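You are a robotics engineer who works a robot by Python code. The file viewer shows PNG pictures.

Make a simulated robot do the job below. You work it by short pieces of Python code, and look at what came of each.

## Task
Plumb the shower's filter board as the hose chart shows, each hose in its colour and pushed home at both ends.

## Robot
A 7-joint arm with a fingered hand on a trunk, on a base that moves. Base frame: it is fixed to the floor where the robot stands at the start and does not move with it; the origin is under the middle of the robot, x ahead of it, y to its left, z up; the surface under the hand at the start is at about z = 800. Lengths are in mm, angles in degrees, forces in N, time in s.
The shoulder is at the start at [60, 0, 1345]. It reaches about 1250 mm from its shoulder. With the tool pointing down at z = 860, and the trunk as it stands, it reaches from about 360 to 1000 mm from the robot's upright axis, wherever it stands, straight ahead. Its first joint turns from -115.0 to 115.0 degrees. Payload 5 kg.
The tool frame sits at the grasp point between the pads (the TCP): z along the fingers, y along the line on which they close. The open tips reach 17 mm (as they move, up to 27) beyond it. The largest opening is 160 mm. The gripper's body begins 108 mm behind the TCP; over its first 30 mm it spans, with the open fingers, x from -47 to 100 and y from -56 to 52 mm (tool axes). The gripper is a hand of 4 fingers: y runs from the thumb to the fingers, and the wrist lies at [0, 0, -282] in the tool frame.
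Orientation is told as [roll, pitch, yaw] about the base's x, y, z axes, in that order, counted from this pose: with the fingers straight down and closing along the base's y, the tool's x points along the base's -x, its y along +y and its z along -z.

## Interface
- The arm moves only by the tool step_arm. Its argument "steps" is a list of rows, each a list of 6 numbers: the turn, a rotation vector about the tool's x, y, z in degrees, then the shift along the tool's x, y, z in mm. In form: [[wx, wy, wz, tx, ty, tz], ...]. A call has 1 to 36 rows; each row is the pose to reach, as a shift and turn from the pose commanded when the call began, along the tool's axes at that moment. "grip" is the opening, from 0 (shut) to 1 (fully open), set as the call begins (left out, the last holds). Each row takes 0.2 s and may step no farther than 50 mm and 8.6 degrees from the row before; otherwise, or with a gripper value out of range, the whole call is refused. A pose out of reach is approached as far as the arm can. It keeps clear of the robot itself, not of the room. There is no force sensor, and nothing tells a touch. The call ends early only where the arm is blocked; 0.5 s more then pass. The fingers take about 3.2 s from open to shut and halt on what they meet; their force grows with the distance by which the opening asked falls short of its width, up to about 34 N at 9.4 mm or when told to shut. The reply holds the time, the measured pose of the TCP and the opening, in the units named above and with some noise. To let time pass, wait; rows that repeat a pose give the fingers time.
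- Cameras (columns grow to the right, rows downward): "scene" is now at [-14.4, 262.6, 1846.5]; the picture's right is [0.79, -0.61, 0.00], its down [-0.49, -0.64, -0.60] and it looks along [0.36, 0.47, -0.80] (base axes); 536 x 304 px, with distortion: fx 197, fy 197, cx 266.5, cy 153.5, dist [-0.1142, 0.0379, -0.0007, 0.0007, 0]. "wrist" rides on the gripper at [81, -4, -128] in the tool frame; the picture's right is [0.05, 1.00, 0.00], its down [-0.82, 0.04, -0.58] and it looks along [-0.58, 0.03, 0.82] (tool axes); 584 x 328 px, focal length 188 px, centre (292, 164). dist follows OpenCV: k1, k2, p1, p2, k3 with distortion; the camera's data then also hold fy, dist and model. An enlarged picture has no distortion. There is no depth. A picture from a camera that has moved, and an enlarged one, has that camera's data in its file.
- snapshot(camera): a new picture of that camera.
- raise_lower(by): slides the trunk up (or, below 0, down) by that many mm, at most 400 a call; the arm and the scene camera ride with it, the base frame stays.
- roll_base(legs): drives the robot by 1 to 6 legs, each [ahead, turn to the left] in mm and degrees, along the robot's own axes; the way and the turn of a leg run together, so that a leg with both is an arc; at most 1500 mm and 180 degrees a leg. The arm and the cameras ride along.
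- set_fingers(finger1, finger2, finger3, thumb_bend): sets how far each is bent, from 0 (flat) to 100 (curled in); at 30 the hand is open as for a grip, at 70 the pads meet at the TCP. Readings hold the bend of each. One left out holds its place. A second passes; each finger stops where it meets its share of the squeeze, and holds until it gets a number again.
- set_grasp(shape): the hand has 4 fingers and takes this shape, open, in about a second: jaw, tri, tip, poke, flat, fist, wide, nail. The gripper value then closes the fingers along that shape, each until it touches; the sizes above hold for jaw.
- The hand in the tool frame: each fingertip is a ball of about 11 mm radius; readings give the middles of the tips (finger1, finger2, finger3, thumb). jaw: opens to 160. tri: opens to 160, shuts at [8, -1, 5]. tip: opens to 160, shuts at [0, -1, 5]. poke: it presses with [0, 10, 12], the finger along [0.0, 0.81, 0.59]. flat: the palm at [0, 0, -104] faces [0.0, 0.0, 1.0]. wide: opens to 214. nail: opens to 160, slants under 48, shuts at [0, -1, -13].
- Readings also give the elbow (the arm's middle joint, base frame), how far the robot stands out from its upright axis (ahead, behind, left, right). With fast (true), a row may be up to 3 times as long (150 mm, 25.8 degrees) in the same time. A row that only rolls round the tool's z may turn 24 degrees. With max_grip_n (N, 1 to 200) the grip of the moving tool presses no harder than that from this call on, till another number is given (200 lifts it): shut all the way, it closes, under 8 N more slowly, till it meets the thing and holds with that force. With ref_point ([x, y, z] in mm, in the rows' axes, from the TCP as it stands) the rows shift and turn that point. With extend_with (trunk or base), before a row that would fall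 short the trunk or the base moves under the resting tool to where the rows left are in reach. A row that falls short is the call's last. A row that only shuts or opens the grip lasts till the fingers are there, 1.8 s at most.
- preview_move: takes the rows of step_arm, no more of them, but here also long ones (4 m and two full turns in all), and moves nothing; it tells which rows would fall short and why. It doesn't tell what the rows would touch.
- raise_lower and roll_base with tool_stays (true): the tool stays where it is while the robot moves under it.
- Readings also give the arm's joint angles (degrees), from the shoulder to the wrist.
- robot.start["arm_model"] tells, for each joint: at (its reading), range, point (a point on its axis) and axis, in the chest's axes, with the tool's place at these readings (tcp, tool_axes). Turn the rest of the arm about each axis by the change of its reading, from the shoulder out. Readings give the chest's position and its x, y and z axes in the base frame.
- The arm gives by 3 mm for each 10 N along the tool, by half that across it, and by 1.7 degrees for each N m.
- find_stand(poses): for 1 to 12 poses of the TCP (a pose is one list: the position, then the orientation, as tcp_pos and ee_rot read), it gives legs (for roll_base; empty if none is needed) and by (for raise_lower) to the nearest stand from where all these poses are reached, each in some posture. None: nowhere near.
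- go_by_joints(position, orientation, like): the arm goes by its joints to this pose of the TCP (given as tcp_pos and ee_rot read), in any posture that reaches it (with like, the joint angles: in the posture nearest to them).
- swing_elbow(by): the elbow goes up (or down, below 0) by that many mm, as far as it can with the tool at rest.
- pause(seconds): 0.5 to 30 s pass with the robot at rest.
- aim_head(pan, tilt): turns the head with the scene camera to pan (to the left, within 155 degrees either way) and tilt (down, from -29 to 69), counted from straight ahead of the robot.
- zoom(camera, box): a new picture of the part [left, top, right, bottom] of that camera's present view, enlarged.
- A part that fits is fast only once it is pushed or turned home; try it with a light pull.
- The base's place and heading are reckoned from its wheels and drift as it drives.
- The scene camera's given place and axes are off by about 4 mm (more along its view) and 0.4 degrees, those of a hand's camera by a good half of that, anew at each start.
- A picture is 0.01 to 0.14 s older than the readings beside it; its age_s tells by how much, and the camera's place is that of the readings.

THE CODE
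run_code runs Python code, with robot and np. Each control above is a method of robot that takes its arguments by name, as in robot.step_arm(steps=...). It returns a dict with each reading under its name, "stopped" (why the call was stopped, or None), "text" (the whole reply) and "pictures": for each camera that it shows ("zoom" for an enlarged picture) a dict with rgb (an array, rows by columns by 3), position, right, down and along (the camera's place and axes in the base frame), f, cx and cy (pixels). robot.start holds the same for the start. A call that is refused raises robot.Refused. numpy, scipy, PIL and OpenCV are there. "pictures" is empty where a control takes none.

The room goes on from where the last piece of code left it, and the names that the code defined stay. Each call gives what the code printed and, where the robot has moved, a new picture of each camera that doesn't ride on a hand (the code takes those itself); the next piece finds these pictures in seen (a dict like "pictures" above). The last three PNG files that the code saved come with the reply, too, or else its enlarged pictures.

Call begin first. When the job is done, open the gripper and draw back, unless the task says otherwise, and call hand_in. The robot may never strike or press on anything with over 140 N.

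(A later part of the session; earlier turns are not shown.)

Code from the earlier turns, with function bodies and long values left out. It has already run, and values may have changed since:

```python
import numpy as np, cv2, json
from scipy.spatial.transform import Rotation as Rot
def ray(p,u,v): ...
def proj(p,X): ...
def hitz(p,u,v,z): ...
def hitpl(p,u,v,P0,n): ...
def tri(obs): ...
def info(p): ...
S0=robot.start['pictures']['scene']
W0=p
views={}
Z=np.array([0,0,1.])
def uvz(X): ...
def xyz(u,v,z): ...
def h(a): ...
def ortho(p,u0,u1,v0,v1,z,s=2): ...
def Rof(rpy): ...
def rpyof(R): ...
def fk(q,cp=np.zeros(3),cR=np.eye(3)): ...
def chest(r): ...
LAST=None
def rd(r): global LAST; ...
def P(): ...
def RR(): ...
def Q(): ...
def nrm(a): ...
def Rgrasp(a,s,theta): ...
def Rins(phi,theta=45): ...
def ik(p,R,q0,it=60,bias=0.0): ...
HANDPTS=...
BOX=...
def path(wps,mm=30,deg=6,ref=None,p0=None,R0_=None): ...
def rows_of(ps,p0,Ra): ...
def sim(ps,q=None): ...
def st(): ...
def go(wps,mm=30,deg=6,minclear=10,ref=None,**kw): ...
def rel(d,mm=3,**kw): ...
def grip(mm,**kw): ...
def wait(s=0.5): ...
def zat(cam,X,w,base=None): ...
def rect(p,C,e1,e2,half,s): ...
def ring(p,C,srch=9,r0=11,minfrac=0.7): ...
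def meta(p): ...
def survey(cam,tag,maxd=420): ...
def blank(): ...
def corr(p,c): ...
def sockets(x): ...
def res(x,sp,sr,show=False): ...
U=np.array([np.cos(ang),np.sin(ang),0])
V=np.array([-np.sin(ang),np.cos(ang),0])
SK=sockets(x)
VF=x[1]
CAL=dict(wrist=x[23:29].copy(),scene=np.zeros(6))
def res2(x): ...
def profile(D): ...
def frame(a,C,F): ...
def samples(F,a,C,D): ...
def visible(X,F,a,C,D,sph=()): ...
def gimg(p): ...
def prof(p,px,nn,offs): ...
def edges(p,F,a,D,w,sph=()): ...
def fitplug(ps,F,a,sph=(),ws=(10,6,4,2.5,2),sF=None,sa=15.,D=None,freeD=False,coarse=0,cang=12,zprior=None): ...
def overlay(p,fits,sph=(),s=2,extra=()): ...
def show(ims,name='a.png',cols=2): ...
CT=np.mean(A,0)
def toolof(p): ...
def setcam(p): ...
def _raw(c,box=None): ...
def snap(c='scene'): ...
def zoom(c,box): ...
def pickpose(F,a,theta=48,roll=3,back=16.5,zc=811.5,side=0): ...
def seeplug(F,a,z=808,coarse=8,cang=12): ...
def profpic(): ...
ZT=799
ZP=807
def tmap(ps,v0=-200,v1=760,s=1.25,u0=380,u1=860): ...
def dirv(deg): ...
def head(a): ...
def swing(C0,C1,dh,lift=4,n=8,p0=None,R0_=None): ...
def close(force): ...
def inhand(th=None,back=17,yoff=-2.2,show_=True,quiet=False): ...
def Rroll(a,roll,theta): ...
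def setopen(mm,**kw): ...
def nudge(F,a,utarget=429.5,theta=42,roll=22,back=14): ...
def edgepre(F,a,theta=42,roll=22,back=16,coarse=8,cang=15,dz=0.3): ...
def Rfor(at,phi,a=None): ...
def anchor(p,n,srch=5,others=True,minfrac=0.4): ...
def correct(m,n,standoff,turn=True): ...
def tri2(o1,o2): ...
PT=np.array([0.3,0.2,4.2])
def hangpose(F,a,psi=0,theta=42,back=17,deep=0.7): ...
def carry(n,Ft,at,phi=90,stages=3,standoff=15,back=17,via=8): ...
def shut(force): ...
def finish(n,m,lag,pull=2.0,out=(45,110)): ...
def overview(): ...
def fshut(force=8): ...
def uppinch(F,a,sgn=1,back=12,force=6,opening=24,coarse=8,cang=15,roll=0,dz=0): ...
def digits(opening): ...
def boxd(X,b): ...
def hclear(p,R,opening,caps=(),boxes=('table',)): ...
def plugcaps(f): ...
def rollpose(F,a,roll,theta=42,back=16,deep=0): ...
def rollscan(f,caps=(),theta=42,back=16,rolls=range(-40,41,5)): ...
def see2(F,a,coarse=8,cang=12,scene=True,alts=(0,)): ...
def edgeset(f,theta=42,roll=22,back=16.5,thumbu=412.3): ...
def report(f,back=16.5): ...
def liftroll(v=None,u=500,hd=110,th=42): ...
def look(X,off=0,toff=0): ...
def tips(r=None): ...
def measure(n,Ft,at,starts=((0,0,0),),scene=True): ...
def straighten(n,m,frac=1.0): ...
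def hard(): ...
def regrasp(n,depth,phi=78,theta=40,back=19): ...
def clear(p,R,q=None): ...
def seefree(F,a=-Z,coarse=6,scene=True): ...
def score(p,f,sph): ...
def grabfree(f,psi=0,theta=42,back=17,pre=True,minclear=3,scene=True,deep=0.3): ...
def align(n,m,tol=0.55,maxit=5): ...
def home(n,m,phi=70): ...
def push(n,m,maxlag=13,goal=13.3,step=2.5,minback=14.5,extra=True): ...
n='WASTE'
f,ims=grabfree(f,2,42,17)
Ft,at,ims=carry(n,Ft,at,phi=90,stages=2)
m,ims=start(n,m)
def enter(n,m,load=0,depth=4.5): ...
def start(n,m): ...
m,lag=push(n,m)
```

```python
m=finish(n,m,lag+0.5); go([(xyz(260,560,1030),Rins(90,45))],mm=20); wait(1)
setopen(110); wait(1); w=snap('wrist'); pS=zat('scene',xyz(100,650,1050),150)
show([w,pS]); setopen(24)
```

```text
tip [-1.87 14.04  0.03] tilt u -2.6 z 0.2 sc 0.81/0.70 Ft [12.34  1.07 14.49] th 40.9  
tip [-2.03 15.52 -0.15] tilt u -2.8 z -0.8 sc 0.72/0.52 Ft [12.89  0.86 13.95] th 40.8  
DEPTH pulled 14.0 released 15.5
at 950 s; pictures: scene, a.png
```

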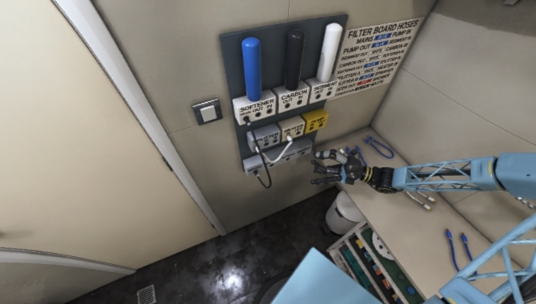

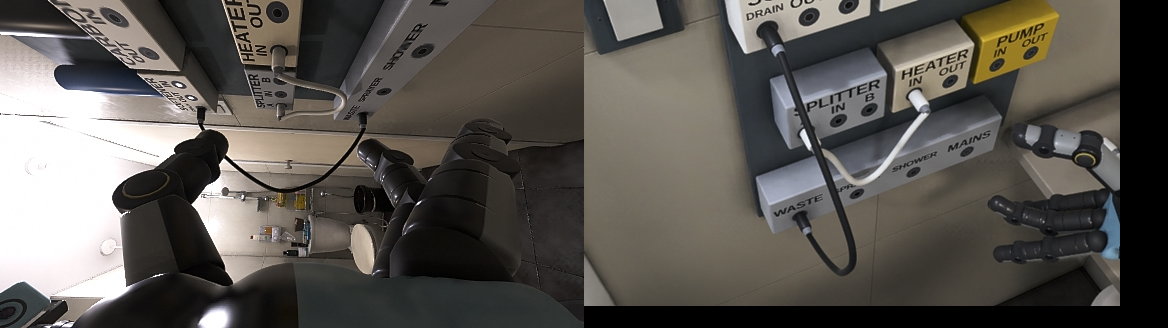

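```python
HOSES={}
def col(n): return [SK[n],SK[n]-32*V]
HOSES['black']=np.array(col('SOFT_DRAIN')+[hitpl(w,a_,b_,U*40,U) for a_,b_ in [(225,158),(255,181),(285,191),(315,182),(345,157)]]+col('WASTE')[::-1])
HOSES['w1']=np.array(col('SPL_A')+[hitpl(pS,a_-584,b_,V*667,V) for a_,b_ in [(830,168),(853,182),(880,170),(905,135)]]+col('HEAT_IN')[::-1])
for k in HOSES: print(k,np.round(uvz(HOSES[k])).tolist())
def hoseclear(p,R):
    S=np.vstack([digits(20),HANDPTS[[8,10,11]],[[30,45,-90,15],[-30,45,-90,15],[0,45,-90,15]]]); X=p+S[:,:3]@R.T; best=(999,None,None)
    for k,Hs in HOSES.items():
        for i,(A,B) in enumerate(zip(Hs[:-1],Hs[1:])):
            t=np.clip((X-A)@(B-A)/((B-A)@(B-A)),0,1); d=np.linalg.norm(X-A-t[:,None]*(B-A),axis=1)-S[:,3]-(8 if i in(0,len(Hs)-2) else 4)
            if d.min()<best[0]: best=(round(float(d.min()),1),k,i,int(d.argmin()))
    return best
_go=go
def go(wps,mm=30,deg=6,minclear=10,ref=None,hc=-3,**kw):
    c=min((hoseclear(p,R) for p,R in path(wps,12,4,ref)),key=lambda c:c[0]); c0=hoseclear(P(),RR())
    if c[0]<min(hc,c0[0]-2): raise Exception(f'hose clearance {c}')
    return _go(wps,mm,deg,minclear,ref,**kw)
go([(xyz(420,420,1100),Rins(30,55))],mm=35,deg=7)
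F=xyz(717,82,ZP); a=dirv(50)
Ru=lambda hd,ro=0: Rroll(dirv(hd),ro,90)
wps=[(xyz(600,200,1000),Ru(160)),(xyz(710,75,920),Ru(230)),(xyz(710,75,822),Ru(230)),(xyz(600,130,822),Ru(290)),(xyz(430,350,822),Ru(295))]
for k in range(2,6): print(sim(path(wps[:k])))
blank()
```

```text
black [[33.0, 699.0, 1220.0], [33.0, 667.0, 1220.0], [40.0, 592.0, 1157.0], [40.0, 549.0, 1094.0], [40.0, 532.0, 1034.0], [40.0, 553.0, 976.0], [40.0, 606.0, 915.0], [47.0, 667.0, 880.0], [47.0, 699.0, 880.0]]
w1 [[64.0, 699.0, 1050.0], [64.0, 667.0, 1050.0], [81.0, 667.0, 1011.0], [111.0, 667.0, 964.0], [148.0, 667.0, 968.0], [179.0, 667.0, 1022.0], [205.0, 667.0, 1050.0], [205.0, 699.0, 1050.0]]
(array([  47.38,   43.66,   37.73,  104.36,  -36.78,   44.89, -106.27]), np.float64(7.32419573912437e-06), (-3.0, 'bar', 21))
(array([  43.74,   51.4 ,   32.44,  104.03,  -43.29,   37.7 , -101.44]), np.float64(7.32419573912437e-06), (-3.0, 'bar', 21))
(array([  49.65,   51.36,   45.35,  119.63,  -64.  ,   38.2 , -135.21]), np.float64(3.234043537794551e-05), (-3.0, 'bar', 21))
(array([  23.77,   50.44,   48.4 ,  127.93,  -71.97,   37.33, -101.4 ]), np.float64(3.234043537794551e-05), (-3.0, 'bar', 21))
at 953 s; pictures: scene, a.png
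```

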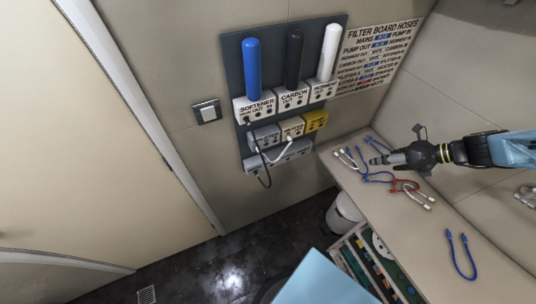

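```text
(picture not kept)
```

```python
q=views[(0,50)]; Wc=corr(W0,CAL['wrist'])
X,e=tri([(corr(S0,CAL['scene']),388,168),(Wc,247.5,159.5),(corr(q,CAL['scene']),(1180-804)/1.5,213/1.5)]); print(uvz(X),e)
X,e=tri([(Wc,81.5,185),(corr(q,CAL['scene']),(1330-804)/1.5,188/1.5)]); print(uvz(X),e)
X,e=tri([(corr(S0,CAL['scene']),395,159),(Wc,248.5,175)]); print('rosette',uvz(X),e); blank()
```

```text
[ 801.14  110.16 1054.8 ] [4.680482299867945, 1.7501475656213805, 3.9481441091993426]
[ 783.33 -482.88 1078.3 ] [1.136411886970731, 1.1364118869710689]
rosette [ 852.18  100.83 1074.62] [2.7108260510004563, 2.7108260510005535]
at 953 s; pictures: a.png
```

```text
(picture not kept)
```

```python
BOX['bar']=(778,900,-490,135,1035,1095)
def uppinch(F,a,sgn=1,back=12,force=6,opening=24,coarse=8,cang=15,roll=0,dz=0,hover=(110,48)):
    a=nrm([a[0],a[1],0]); Rg=Rroll(sgn*a,roll,90); c=np.array(F)-back*a; c[2]=ZP
    setopen(opening,max_grip_n=force)
    go([(c+Z*hh,Rg) for hh in hover],mm=35,deg=7,minclear=5)
    f,p,w,sph=seeplug(F,a,z=ZP,coarse=coarse,cang=cang); sc=score(p,f,sph); print('plug',uvz(f['F']),'head %.1f pitch %.1f sc %.2f'%(head(f['a']),np.degrees(np.arcsin(f['a'][2])),sc))
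    im=overlay(p,[f],sph,s=1)
    if sc<0.6: show([im,w]); raise Exception('bad fit')
    o,d=p['position'],f['F']-p['position']; Fz=o+d*(ZP-o[2])/d[2]
    a=nrm(f['a']*[1,1,0]); Rg=Rroll(sgn*a,roll,90); c=Fz-back*a; c[2]=ZT+19-5+dz; c=c-Rg@np.array([0,0,5.])
    go([(c+Z*15,Rg)],minclear=-5); snap('wrist')
    go([(c,Rg)],mm=4,minclear=-15); w=snap('wrist'); st()
    if P()[2]<c[2]-0.3 or True: rel(Z*0.3)
    g=fshut(force); w=snap('wrist')
    return [im,zat('wrist',P()+RR()@np.array([0,0,9]),98,w)]
go([(xyz(560,220,1020),Ru(160)),(xyz(660,100,930),Ru(230))],mm=35,deg=7)
ims=uppinch(F,a,sgn=-1,hover=(70,48),dz=0.3); show(ims)
```

```text
plug [715.12  84.83 807.01] head 52.2 pitch 1.0 sc 0.90
uvz [707.63  76.02 819.11] q [  41.7   50.7   29.8  104.2  -40.7   36.3 -105.4] elbow [ 451.08  -79.7  1450.4 ] open 23.7 stop None t 962.8
gap 34.1 [[29.6, 125.0, -15.1], [0.9, 12.2, 3.5], [-30.1, 125.0, -15.5], [-0.2, -21.9, 3.4]]
at 966 s; pictures: scene, a.png
```

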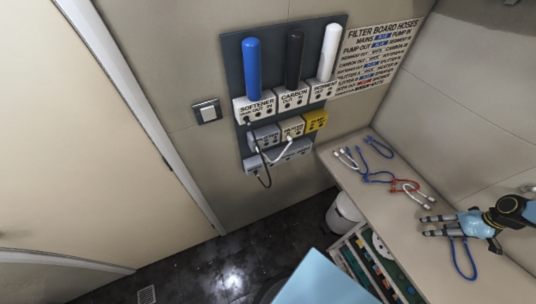

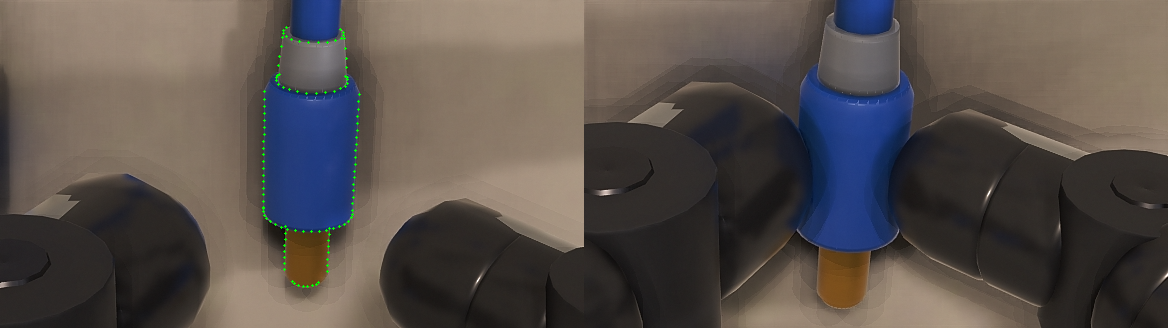

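```python
def drag(pts,sgn=1,lift=2.5,mm=12,deg=5):
    z=P()[2]+lift; T=np.array(LAST['fingertips']); ref=np.array([0,(T[1,1]+T[3,1])/2+0.8,0])
    wps=[(P()+Z*lift,RR())]+[(xyz(u,v,z)-Ru(hd+(180 if sgn<0 else 0))@ref,Ru(hd+(180 if sgn<0 else 0))) for u,v,hd in pts]
    go(wps,mm=mm,deg=deg,minclear=-8); T=np.array(LAST['fingertips']); print('gap %.1f'%(T[1,1]-T[3,1])); st()
drag([(690,115,90),(600,165,120),(505,215,120),(455,295,115)],sgn=-1); w1=snap('wrist')
drag([(428,375,115),(426,392,118)],sgn=-1,lift=0); w2=snap('wrist')
show([w1,w2,zat('scene',xyz(480,330,800),90)])
```

```text
gap 28.3
uvz [451.04 294.7  821.9 ] q [  22.3   43.9   37.5  130.2  -65.1   27.9 -112.4] elbow [ 425.79   58.97 1502.4 ] open 137.6 stop None t 973.7
gap 28.3
uvz [417.52 386.51 822.7 ] q [  12.9   46.7   40.3  125.3  -62.3   32.1 -107.8] elbow [ 429.02  123.77 1485.5 ] open 137.2 stop None t 976.7
at 977 s; pictures: scene, a.png
```

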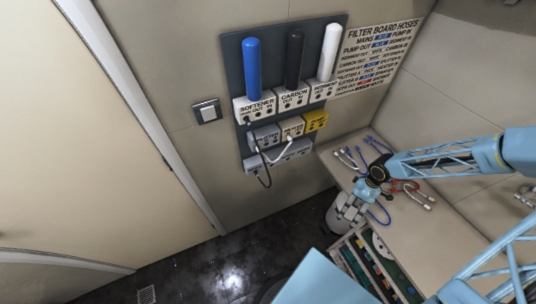

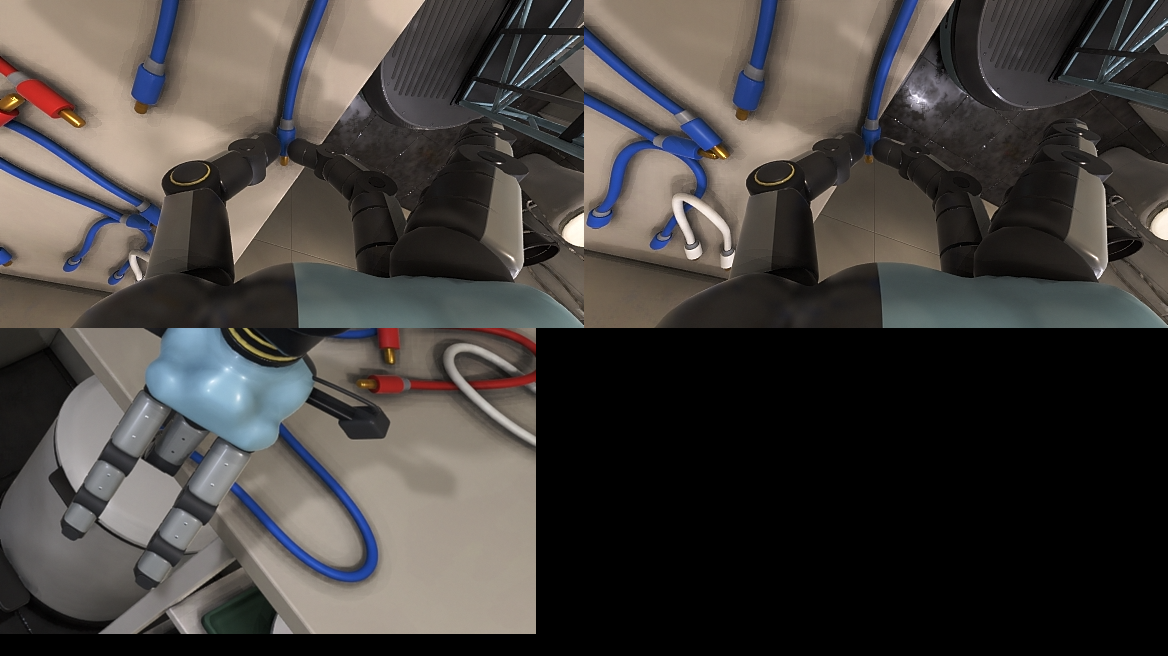

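```python
rel(U*5-Z*2.5,mm=2); setopen(24); w=snap('wrist')
Fg=P()+RR()@np.array([0,-4,11])+12*dirv(118)
f,p,w,sph=seeplug(Fg,dirv(118),z=ZP,coarse=8); print(uvz(f['F']),head(f['a']),score(p,f,sph))
rel(60*Z,mm=12)
pg,Rg,s_=rollpose(f['F'],dirv(head(f['a'])),22)
wps=[(P()+Z*60,Ru(230)),(P()+Z*60,Ru(150)),(pg+s_*45,Rg)]; print(sim(path(wps)))
go(wps,mm=30,deg=8); st()
f1,ims=see2(f['F'],f['a'],coarse=8,alts=(0,)); show(ims+[snap('wrist')])
```

```text
[426.02 397.25 808.93] 108.78147730000221 0.8867924528301887
(array([ 56.53,  68.99,  54.74, 140.66,  -8.44, -12.61, -24.05]), np.float64(2.9843741210698513e-05), (40.4, 'table', 0))
uvz [412.36 372.12 853.2 ] q [ 56.3  68.7  54.1 140.6 -13.5 -12.5 -18.8] elbow [ 477.57 -199.03 1323.8 ] open 23.6 stop None t 988.7
plug [424.43 396.33 810.64] head 108.8 pitch -0.1 111 138
at 989 s; pictures: scene, a.png
```

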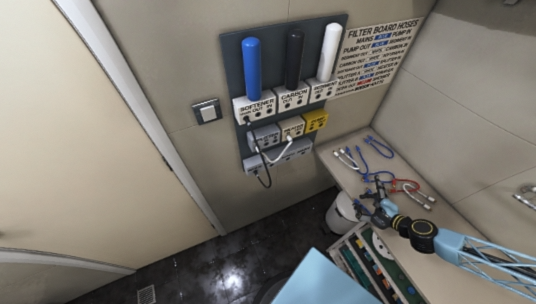

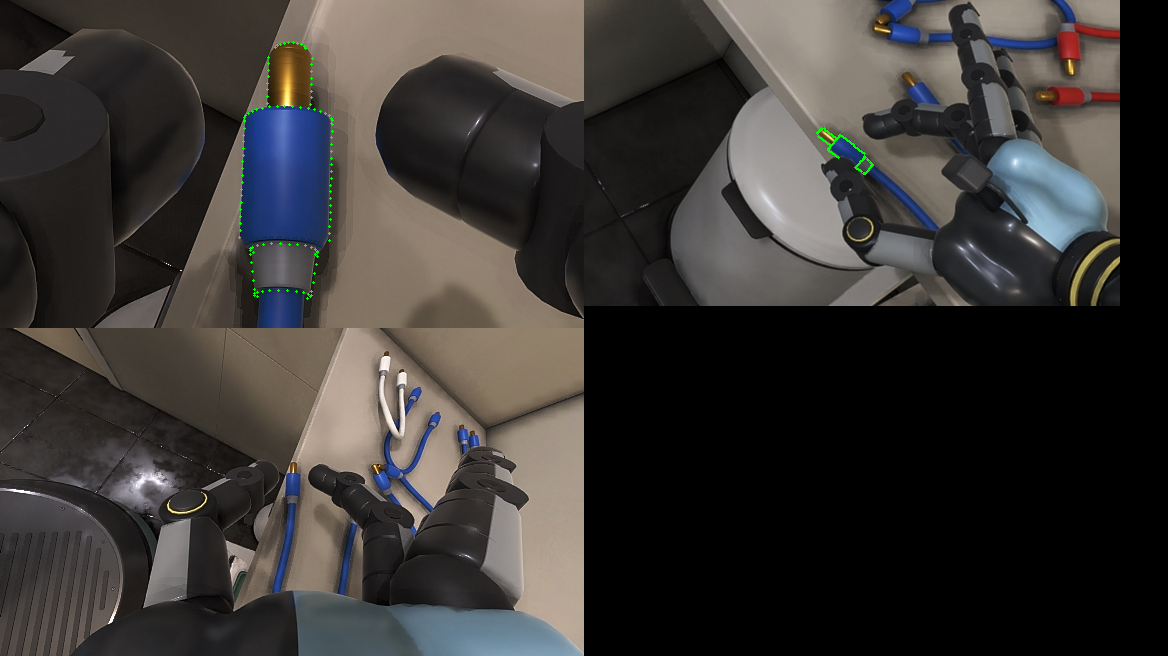

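```python
def ontable(f):
    o=P()+RR()@CT; d=f['F']-o; g=dict(f); g['F']=o+d*(ZP-o[2])/d[2]; return g
def edgegrasp(f1,force=12):
    f1,ims=edgeset(ontable(f1)); f1=ontable(f1); report(f1)
    Ft=RR().T@(f1['F']-P()); at=RR().T@f1['a']; d=(PT-Ft)@at; off=Ft+d*at-PT
    if abs(-d-16.5)>1.5 or np.hypot(off[0],off[2])>1.2:
        dd=(-d-16.5)*at+off*[1,0,1]; print('adjust',dd); rel(RR()@dd,mm=2)
    fshut(force); rel(6*Z,mm=3); Ft,at,im0=inhand([42],back=16,yoff=0); print(LAST['fingertips'][1::2])
    d=(PT-Ft)@at; off=Ft+d*at-PT
    return Ft,at,np.hypot(off[0],off[2]),[ims[0],im0]
Ft,at,off,ims=edgegrasp(f1)
if off<3:
    liftroll(); Ft,at,im1=inhand([42,50],back=16,yoff=0); print(LAST['fingertips'][1::2]); st(); ims+=[im1,zat('scene',P()-Z*70,110),snap('wrist')]
show(ims)
```

```text
shift 1.4622870075303198
plug [424.99 395.75 809.35] head 109.0 pitch 0.2 112 128
theta 42.1 yaw -0.4 back 15.1 off [-0.41  0.68  0.38] hand clear (np.float64(0.19452782264831958), 12)
gap 33.9 [[29.8, 123.6, -15.2], [-0.2, 19.1, 6.3], [-30.0, 125.0, -15.3], [0.8, -14.8, 4.8]]
inhand F [10.45  3.58 15.92] theta 44.0 yaw -0.8 back 15.4 off [-0.57  3.59  0.61] 54 54 t 998.6
[[-0.2, 19.1, 6.3], [0.8, -14.8, 4.8]]
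inhand F [11.9   3.48 14.08] theta 52.7 yaw -4.4 back 14.9 off [-0.22  4.43  0.86] 59 57 t 1003.5
[[0.4, 19.9, 5.8], [0.3, -14.1, 3.8]]
uvz [ 498.93  381.16 1078.92] q [37.1 64.8 48.  91.6 27.4 92.5 50.5] elbow [ 513.63  -49.52 1353.1 ] open 128.1 stop None t 1003.5
at 1005 s; pictures: scene, a.png
```

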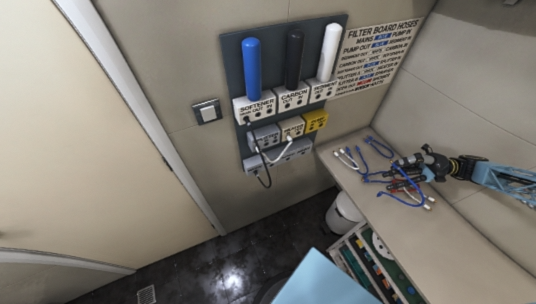

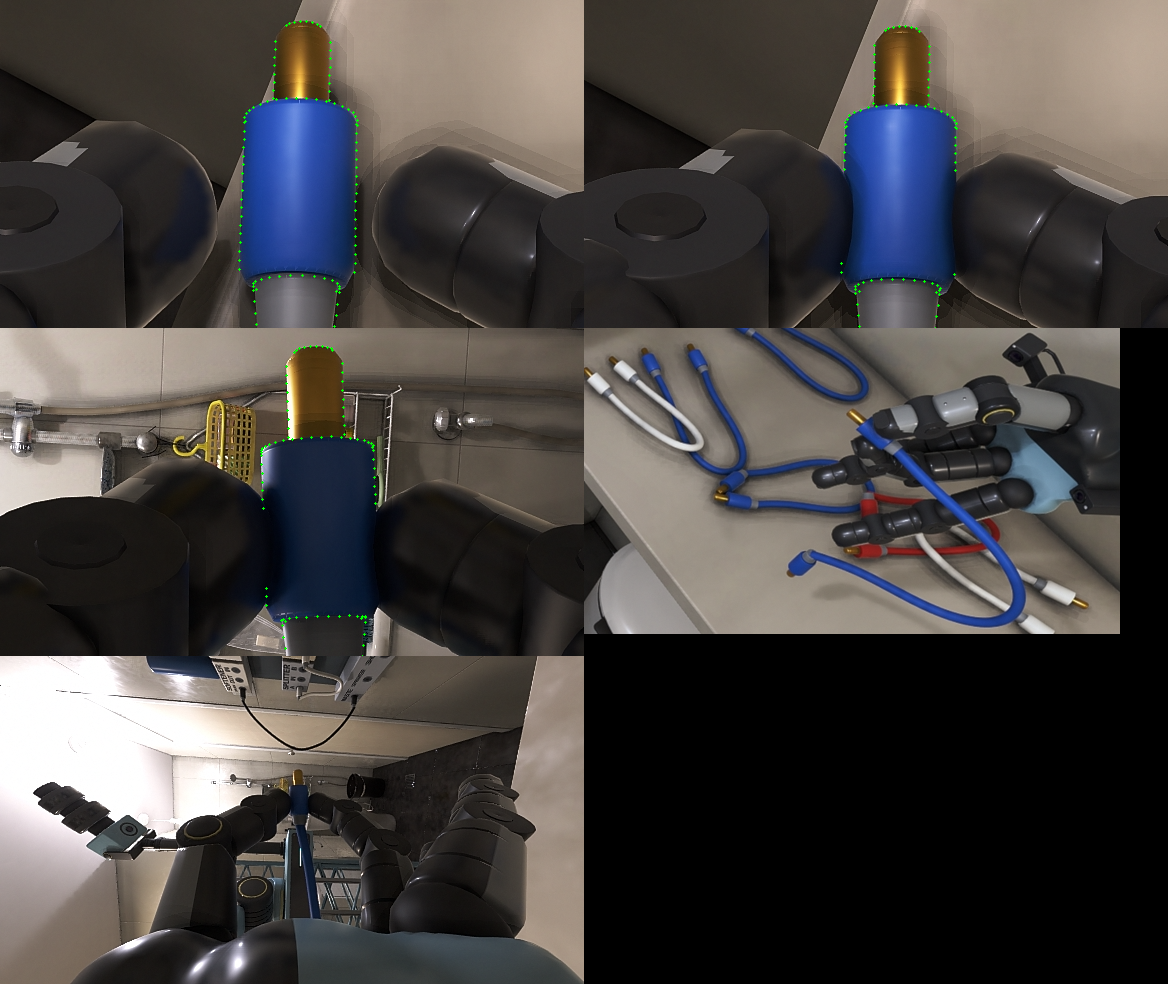

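```python
n='SOFT_OUT'; Rg=Rfor(at,86); tipt=Ft+at*14
wps=[(xyz(400,480,1200),Rg),(SK[n]-V*90+U*80-Rg@tipt,Rg),(SK[n]-V*40+U*10-Rg@tipt,Rg)]
go(wps,mm=15,deg=5,minclear=5); st(); look(SK[n]+60*U-60*Z,-10); wait(1)
Ft,at,im=inhand([53],back=15,yoff=3); Rg=Rfor(at,86); tipt=Ft+at*14
go([(SK[n]-V*14-Rg@tipt,Rg)],mm=6,deg=3,minclear=0,ref=tipt)
m=measure(n,Ft,at); show(m['ims']+[snap('wrist'),zat('scene',SK[n]-Z*90-V*60,130)])
```

```text
uvz [  88.19  628.2  1225.3 ] q [ 21.2  46.   72.8 126.6  71.7  41.2  40.1] elbow [ 418.98   82.27 1502.2 ] open 128.1 stop None t 1013.9
inhand F [12.11  3.39 13.88] theta 53.2 yaw -4.5 back 15.0 off [-0.13  4.37  0.76] 60 58 t 1017.0
tip [  0.95 -14.77   1.1 ] tilt u -0.4 z 0.0 sc 0.89/0.82 Ft [12.5   3.28 12.89] th 52.6
at 1020 s; pictures: scene, a.png
```

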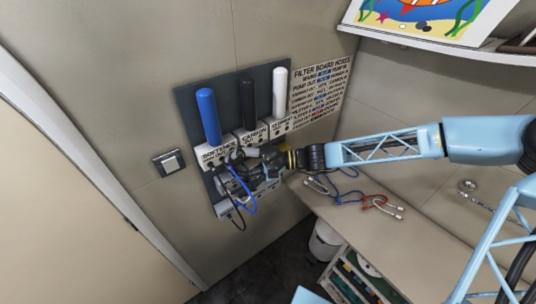

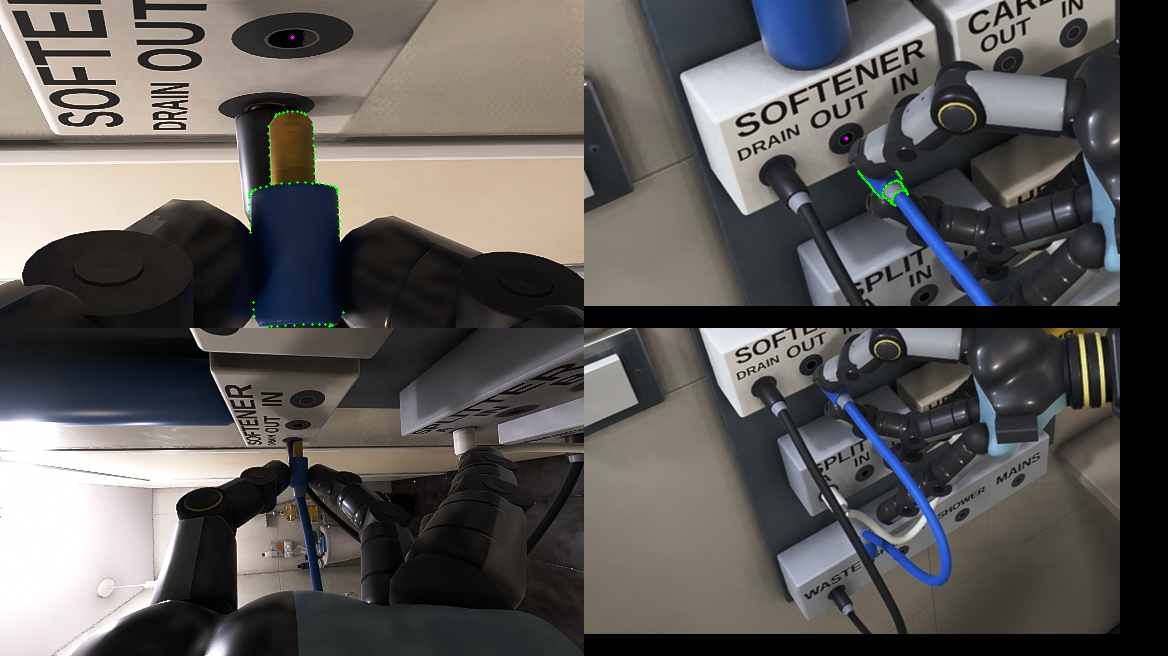

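```python
def retheta(n,m,th=41):
    cur=np.degrees(np.arctan2((RR().T@V)[0],(RR().T@V)[2])); R1=RR()@Rot.from_euler('y',cur-th,degrees=True).as_matrix()
    c=P()+RR()@PT; go([(c-R1@PT,R1)],mm=3,deg=2.5,minclear=-30,ref=PT,hc=-20)
    F=SK[n]-V*(14-m['e'][1]); return measure(n,RR().T@(F-P()),RR().T@V,starts=[(0,0,0),(0,6,0),(0,-6,0)])
m=start(n,m); print(clear(P(),RR()))
m=retheta(n,m,42); print(clear(P(),RR()))
m,lag=push(n,m,maxlag=3.5,goal=8,step=2); print(clear(P(),RR())); show(m['ims'])
```

```text
tip [ 0.94 -2.15 -0.12] tilt u -0.4 z -0.1 sc 0.92/0.93 Ft [12.53  3.29 12.73] th 52.2  
tip [ 0.28 -1.4   0.68] tilt u -0.6 z -0.3 sc 0.80/0.89 Ft [12.78  3.26 12.09] th 52.0  NO-SRING
tip [-0.93  3.16 -0.01] tilt u -1.4 z 0.6 sc 0.88/0.87 Ft [12.15  3.26 12.61] th 51.2  NO-SRING
(9.0, 'row1', 13)
tip [-0.7   3.24  0.08] tilt u -0.4 z 0.6 sc 0.91/0.85 Ft [10.33  3.49 15.15] th 42.0  NO-SRING
(8.1, 'row1', 13)
tip [0.13 4.01 0.15] tilt u 0.2 z 1.1 sc 0.80/0.93 Ft [10.8   3.33 13.72] th 42.6  NO-SRING
   cmd 2.0 lag -0.2 pinch-face 23.0
tip [-0.87  4.79  0.02] tilt u -1.8 z 0.1 sc 0.93/0.83 Ft [ 9.84  3.84 14.72] th 40.5  NO-SRING
   cmd 4.0 lag 1.2 pinch-face 22.4
tip [-1.27  7.43  0.02] tilt u -4.2 z -0.2 sc 0.80/0.85 Ft [ 9.59  3.98 14.47] th 38.1  NO-SRING
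   cmd 6.0 lag 1.5 pinch-face 20.7
tip [-1.45  8.1  -0.06] tilt u -4.1 z 0.6 sc 0.85/0.85 Ft [ 9.39  3.77 14.26] th 38.3  NO-SRING
   cmd 8.0 lag 2.2 pinch-face 19.4
(2.3, 'row1', 13)
at 1035 s; pictures: scene, a.png
```

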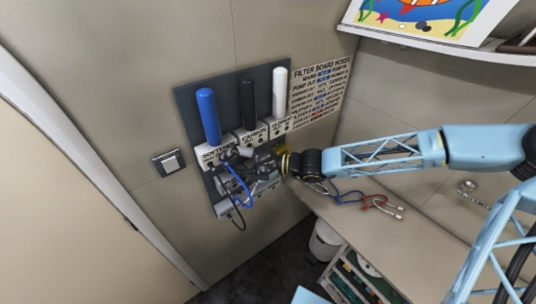

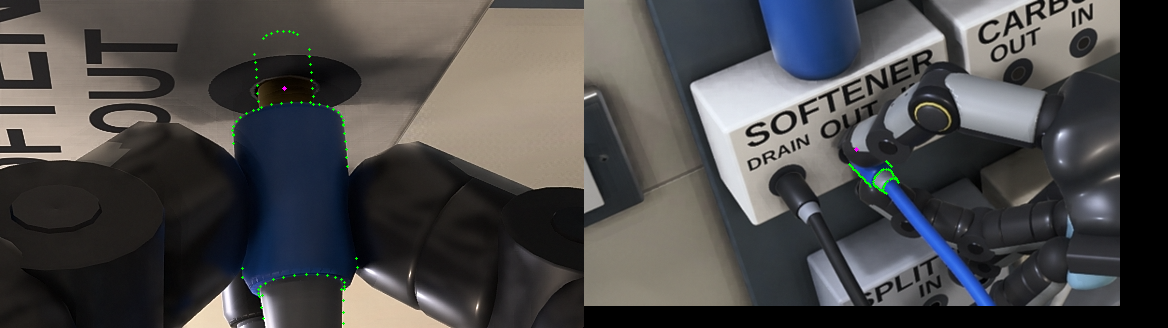

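```python
rel(-V*2,mm=2)
m,lag=home(n,m,62); ims=m['ims']
if m['e'][1]>13.3:
    m=finish(n,m,lag); go([(xyz(250,600,1130),Rins(90,42))],mm=15); wait(2)
    w=snap('wrist'); pS=zat('scene',xyz(80,640,1090),100); ims=[m['ims'][0],pS,w]
show(ims)
```

```text
tip [-0.53  8.13 -0.03] tilt u -1.1 z 3.3 sc 0.87/0.87 Ft [11.18  0.46 20.15] th 40.6  NO-SRING
pinch off [-1.47  1.34  1.55]
tip [-0.53  8.1  -0.05] tilt u -1.1 z 3.3 sc 0.86/0.77 Ft [12.33 -0.79 18.24] th 40.5  NO-SRING
hard gap 30.8 [[30.5, 126.1, -15.8], [-0.1, 14.4, 4.7], [-30.1, 123.6, -14.0], [0.3, -16.4, 2.4]]
tip [-0.57  8.11  0.02] tilt u -1.9 z 3.6 sc 0.87/0.72 Ft [12.37 -0.35 17.14] th 40.0  NO-SRING
tip [-0.7   8.09 -0.07] tilt u -1.8 z 3.4 sc 0.90/0.78 Ft [12.26 -0.26 16.86] th 40.0  NO-SRING
   cmd 2.5 lag 2.2 pinch-face 23.4
tip [-0.38  8.5  -0.01] tilt u -1.9 z 2.6 sc 0.84/0.75 Ft [11.83  0.24 17.1 ] th 39.7  NO-SRING
   cmd 5.0 lag 4.0 pinch-face 22.7
tip [-0.59  9.78 -0.14] tilt u -2.4 z 1.3 sc 0.75/0.77 Ft [11.8   0.57 16.49] th 38.7  NO-SRING
   cmd 7.5 lag 4.6 pinch-face 20.8
tip [-0.24 13.49  0.38] tilt u -1.7 z 2.5 sc 0.80/0.80 Ft [11.84  0.48 16.67] th 39.9  NO-SRING
   cmd 10.0 lag 3.2 pinch-face 16.9
tip [-0.53 13.8  -0.  ] tilt u -1.8 z 1.6 sc 0.75/0.75 Ft [11.89  0.55 16.  ] th 39.4  NO-SRING
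   cmd 12.5 lag 6.4 pinch-face 17.6
tip [-0.25 13.72  0.16] tilt u -1.3 z 1.7 sc 0.80/0.78 Ft [12.22  0.59 17.07] th 39.7  NO-SRING
tip [-0.1  13.75  0.35] tilt u -1.0 z 2.1 sc 0.84/0.86 Ft [11.68  1.38 17.33] th 40.1  NO-SRING
DEPTH pulled 13.7 released 13.7
at 1068 s; pictures: scene, a.png
```

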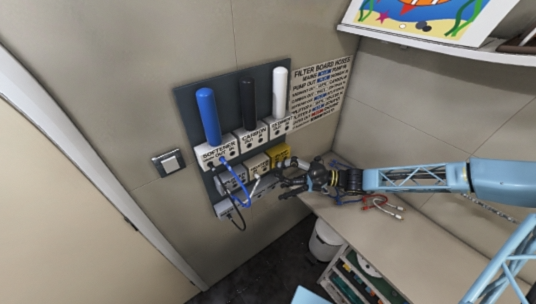

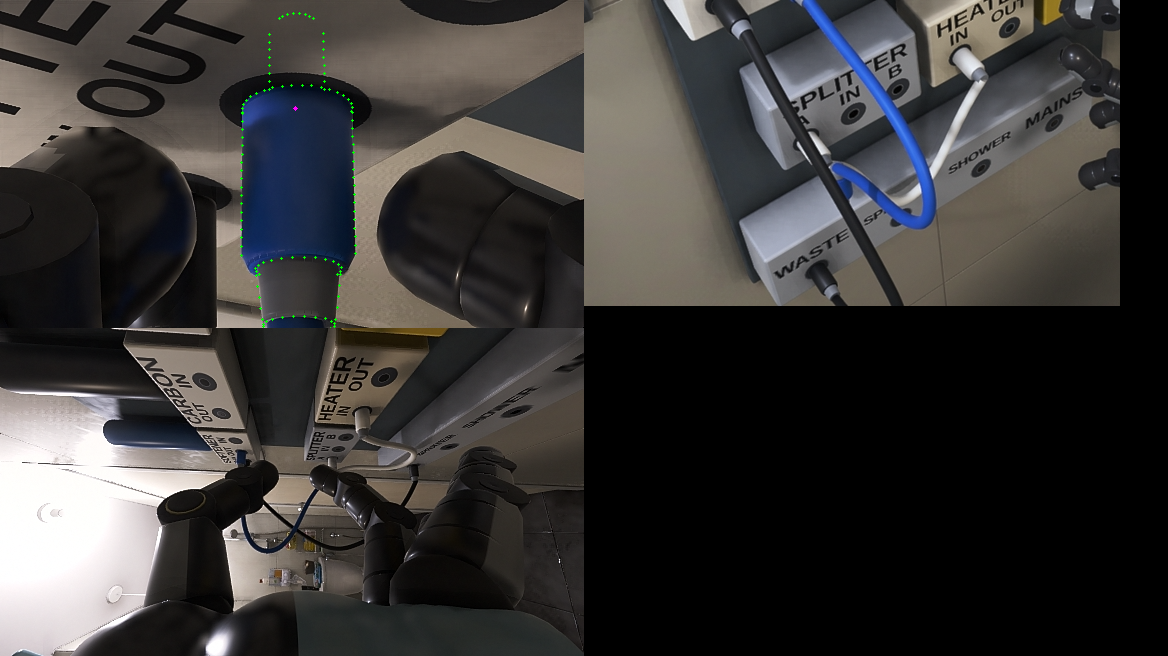

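```python
go([(xyz(215,570,1040),Rins(90,40))],mm=15); look(xyz(80,660,1050),-25,-5); wait(1)
w=snap('wrist'); pW=zat('wrist',xyz(65,650,1050),150,w); pS=zat('scene',xyz(70,655,1040),90); show([pW,pS,w])
```

```text
at 1072 s; pictures: scene, a.png
```

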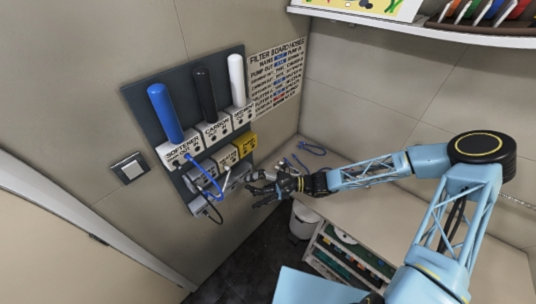

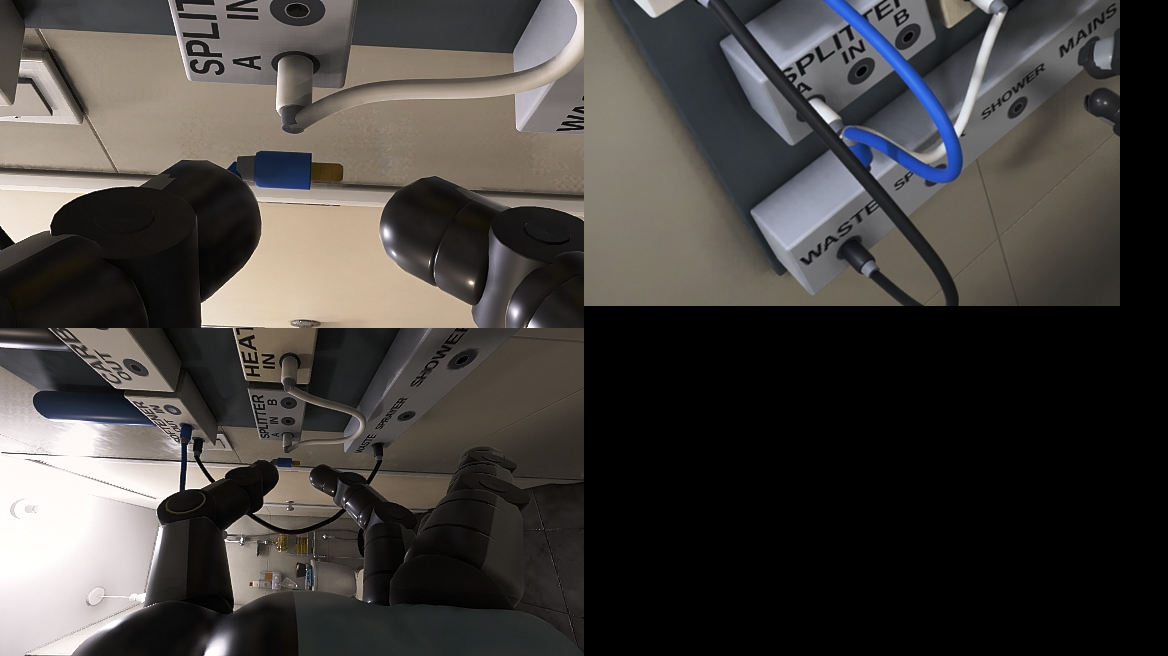

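```python
f0,ims=seefree(xyz(62,649,1043),-Z,coarse=8)
n='SOFT_OUT'; Rg=Rins(92,40); c=SK[n]-V*19
go([(xyz(215,600,1180),Rg),(c+U*60-V*15-Rg@PT,Rg)],mm=15,deg=5,minclear=0); setopen(24,max_grip_n=200); look(SK[n]+60*U-100*Z,-25,-5)
m=regrasp(n,14,92); 
rd(robot.step_arm(steps=[[0]*6],max_grip_n=20)); rd(robot.set_fingers(finger2=71,thumb_bend=69)); wait(0.5); print(LAST['fingertips'])
c=P()+RR()@PT; R1=Rot.from_rotvec(-V*np.radians(25)).as_matrix()@RR(); print(RR()[:,1],R1[:,1],Rins(67,40)[:,1])
p0=zat('scene',xyz(90,640,1120),110)
go([(c-R1@PT,R1)],mm=3,deg=2.5,minclear=-30,ref=PT,hc=-20); m=measure(n,m['Ft'],m['at']); print(LAST['fingertips'])
show([p0,zat('scene',xyz(90,640,1120),110),m['ims'][0]])
```

```text
free [  62.22  648.24 1041.57] [ 0.02 -0.01 -1.  ] [0.9, 0.29] 99
tip [-1.13 13.7  -0.38] tilt u -3.0 z -0.7 sc 0.41/0.45 Ft [12.78  0.46 18.85] th 36.8  NO-SRING
pinch off [ 1.09  0.01 -0.56]
[[30.7, 123.9, -14.8], [0.2, 19.2, 7.8], [-30.5, 125.0, -14.3], [-0.4, -13.6, 4.3]]
[-0.03 -0.   -1.  ] [ 0.38  0.1  -0.92] [ 0.38  0.09 -0.92]
tip [-1.14 13.65 -3.12] tilt u 0.6 z -9.3 sc 0.26/0.38 Ft [12.65  2.6  19.03] th 36.9  NO-SRING
[[30.7, 123.9, -14.8], [0.0, 19.9, 9.3], [-30.5, 125.0, -14.3], [-0.3, -14.5, 3.3]]
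at 1088 s; pictures: scene, a.png
```

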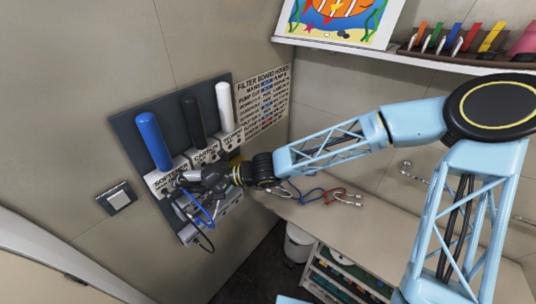

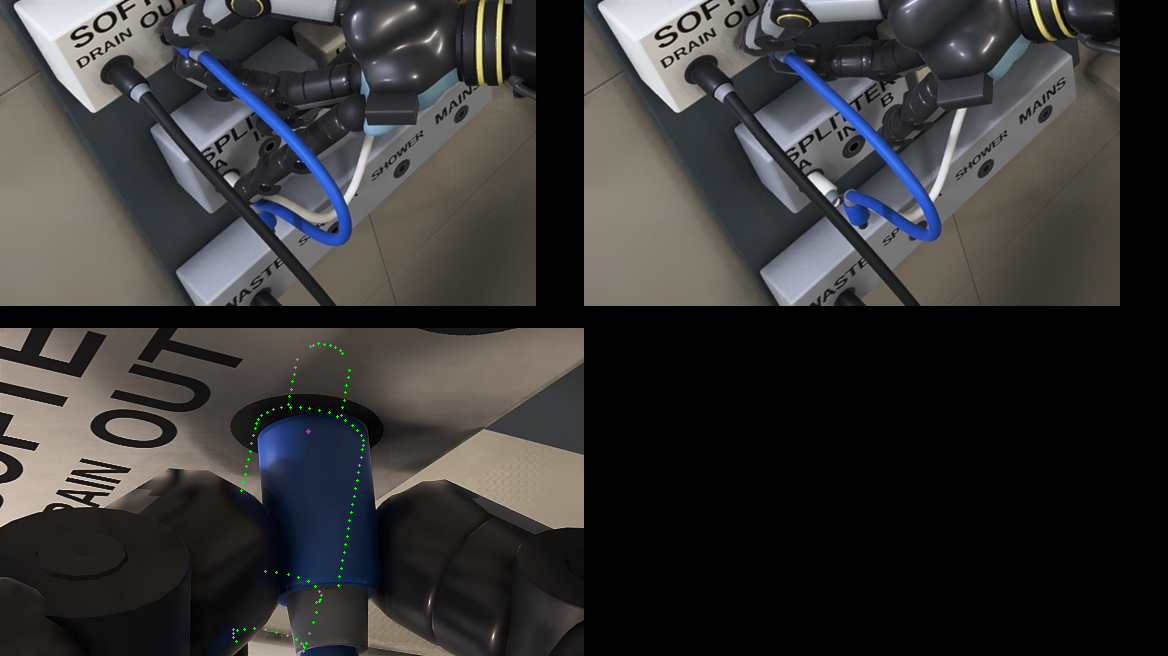

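```python
import inspect
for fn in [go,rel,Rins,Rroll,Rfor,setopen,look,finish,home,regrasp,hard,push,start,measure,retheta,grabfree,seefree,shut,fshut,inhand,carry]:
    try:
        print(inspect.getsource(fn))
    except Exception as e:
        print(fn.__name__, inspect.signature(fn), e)
print(st())
```

```text
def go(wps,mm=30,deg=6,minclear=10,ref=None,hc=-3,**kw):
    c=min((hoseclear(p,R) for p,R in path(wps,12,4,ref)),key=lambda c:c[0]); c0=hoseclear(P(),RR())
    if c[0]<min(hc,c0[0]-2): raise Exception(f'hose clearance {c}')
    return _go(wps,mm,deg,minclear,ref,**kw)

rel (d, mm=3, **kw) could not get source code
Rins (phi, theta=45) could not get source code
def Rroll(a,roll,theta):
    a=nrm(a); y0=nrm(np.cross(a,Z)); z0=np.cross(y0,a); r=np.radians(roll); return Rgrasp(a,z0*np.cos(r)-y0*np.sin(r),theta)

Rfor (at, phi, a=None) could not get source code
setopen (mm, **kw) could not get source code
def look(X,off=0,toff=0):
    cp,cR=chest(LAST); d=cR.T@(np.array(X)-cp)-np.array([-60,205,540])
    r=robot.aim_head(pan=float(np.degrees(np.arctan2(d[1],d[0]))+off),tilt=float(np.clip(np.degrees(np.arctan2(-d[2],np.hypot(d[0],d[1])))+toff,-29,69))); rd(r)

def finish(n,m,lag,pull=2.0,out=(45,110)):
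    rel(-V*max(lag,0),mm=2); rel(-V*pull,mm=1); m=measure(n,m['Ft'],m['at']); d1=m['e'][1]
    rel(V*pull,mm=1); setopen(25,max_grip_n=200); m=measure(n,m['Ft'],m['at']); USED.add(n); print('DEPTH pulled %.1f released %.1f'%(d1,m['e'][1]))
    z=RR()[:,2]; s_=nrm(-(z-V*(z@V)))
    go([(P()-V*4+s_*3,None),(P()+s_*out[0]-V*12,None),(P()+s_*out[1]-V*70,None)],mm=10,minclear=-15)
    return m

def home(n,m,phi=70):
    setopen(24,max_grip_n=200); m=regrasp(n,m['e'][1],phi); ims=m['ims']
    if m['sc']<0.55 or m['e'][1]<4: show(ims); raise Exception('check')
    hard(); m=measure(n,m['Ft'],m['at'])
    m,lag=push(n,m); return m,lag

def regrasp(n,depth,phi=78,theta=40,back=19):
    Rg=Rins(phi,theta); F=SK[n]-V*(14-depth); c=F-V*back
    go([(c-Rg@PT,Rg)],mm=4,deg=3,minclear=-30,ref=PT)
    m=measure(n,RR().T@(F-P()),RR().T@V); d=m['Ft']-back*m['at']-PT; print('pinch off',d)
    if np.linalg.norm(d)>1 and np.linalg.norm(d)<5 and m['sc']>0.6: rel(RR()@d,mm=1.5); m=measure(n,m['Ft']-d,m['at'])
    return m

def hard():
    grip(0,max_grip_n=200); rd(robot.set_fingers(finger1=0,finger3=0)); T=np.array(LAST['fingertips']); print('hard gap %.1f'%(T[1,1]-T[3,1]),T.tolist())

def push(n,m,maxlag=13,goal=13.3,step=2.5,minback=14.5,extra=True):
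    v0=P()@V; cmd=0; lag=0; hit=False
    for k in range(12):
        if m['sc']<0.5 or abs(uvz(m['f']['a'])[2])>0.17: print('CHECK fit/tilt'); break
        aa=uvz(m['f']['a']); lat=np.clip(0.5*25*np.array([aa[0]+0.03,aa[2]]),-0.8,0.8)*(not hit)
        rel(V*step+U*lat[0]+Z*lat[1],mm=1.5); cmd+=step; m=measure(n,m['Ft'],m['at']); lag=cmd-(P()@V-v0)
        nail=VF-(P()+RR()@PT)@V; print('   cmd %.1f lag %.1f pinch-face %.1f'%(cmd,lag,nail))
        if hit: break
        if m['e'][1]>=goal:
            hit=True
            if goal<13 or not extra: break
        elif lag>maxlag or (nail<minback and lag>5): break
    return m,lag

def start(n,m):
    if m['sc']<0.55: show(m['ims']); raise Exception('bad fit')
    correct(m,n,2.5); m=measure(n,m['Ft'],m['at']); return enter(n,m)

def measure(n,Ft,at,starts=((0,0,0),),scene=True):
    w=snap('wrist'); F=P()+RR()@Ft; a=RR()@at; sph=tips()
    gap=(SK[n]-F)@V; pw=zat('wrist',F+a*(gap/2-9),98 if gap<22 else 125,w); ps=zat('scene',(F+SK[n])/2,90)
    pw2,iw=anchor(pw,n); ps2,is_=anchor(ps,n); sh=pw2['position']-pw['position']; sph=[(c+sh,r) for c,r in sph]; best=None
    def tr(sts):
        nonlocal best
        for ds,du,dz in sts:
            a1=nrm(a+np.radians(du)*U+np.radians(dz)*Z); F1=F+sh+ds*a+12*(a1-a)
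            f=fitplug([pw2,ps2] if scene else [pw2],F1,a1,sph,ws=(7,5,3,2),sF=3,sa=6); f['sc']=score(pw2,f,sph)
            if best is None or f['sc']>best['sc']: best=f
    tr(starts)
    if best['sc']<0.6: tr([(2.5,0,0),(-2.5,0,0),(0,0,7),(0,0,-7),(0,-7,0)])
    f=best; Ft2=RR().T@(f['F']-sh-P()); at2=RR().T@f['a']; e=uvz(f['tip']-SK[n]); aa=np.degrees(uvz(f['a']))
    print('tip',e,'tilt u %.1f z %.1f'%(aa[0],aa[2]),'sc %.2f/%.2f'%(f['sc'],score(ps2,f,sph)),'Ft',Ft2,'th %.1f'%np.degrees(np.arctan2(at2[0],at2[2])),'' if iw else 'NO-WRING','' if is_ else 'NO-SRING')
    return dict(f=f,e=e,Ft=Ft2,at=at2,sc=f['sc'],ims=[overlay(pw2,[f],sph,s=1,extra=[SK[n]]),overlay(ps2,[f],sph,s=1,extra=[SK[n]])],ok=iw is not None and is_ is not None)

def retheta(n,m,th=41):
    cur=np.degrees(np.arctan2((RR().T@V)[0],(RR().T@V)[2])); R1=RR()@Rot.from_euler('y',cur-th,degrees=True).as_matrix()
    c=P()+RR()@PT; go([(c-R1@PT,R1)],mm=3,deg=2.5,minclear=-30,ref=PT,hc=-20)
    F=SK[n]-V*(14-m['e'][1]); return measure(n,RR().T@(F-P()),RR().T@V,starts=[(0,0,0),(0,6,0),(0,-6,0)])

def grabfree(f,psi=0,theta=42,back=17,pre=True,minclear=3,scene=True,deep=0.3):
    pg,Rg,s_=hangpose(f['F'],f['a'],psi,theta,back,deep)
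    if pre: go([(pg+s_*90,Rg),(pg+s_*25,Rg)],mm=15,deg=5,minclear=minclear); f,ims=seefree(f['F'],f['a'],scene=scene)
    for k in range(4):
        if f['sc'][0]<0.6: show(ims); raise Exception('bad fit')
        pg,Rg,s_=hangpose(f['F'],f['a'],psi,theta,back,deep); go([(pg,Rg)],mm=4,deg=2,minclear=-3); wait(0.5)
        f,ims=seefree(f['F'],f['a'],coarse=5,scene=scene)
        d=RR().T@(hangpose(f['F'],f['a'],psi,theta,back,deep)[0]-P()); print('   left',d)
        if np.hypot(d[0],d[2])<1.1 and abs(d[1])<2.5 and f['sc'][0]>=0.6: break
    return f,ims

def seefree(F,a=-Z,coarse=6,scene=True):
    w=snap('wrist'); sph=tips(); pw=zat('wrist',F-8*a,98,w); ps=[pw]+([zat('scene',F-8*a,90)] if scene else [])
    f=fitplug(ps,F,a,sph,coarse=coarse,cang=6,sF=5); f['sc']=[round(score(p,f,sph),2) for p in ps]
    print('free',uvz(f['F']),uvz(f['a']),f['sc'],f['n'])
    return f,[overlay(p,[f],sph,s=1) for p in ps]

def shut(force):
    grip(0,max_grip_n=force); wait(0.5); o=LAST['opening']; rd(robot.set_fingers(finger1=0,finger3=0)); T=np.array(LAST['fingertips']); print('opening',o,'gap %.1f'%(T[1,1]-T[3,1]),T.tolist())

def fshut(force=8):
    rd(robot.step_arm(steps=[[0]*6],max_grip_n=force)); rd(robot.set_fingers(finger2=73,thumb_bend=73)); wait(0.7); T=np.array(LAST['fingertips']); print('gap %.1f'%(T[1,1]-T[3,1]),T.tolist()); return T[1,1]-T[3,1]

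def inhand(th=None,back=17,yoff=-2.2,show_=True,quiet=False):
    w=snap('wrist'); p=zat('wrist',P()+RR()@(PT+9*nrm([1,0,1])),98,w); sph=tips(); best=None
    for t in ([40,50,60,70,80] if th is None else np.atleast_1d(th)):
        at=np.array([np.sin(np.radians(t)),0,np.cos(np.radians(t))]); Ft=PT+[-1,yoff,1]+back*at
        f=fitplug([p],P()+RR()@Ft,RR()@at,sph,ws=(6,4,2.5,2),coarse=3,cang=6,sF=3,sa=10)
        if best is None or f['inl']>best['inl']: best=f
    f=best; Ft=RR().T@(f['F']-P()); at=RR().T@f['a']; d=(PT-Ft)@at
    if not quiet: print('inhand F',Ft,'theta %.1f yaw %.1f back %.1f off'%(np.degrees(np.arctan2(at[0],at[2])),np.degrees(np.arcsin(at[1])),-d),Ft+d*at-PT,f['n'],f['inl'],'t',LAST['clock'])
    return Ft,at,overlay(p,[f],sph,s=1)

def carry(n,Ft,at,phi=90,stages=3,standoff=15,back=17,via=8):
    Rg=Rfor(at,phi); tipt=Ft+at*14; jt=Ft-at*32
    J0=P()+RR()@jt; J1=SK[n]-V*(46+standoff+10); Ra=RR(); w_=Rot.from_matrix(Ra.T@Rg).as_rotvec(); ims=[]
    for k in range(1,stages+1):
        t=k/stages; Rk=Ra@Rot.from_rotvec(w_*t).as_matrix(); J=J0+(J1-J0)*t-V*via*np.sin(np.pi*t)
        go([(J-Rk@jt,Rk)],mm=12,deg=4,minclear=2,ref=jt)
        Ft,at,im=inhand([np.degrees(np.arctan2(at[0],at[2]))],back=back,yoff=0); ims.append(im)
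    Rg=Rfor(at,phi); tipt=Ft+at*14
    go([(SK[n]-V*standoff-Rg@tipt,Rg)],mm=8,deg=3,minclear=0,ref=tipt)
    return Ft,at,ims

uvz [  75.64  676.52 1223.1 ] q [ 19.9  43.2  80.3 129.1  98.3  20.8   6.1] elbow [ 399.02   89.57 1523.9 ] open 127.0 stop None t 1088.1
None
at 1088 s; pictures: none, as the robot has not moved
```

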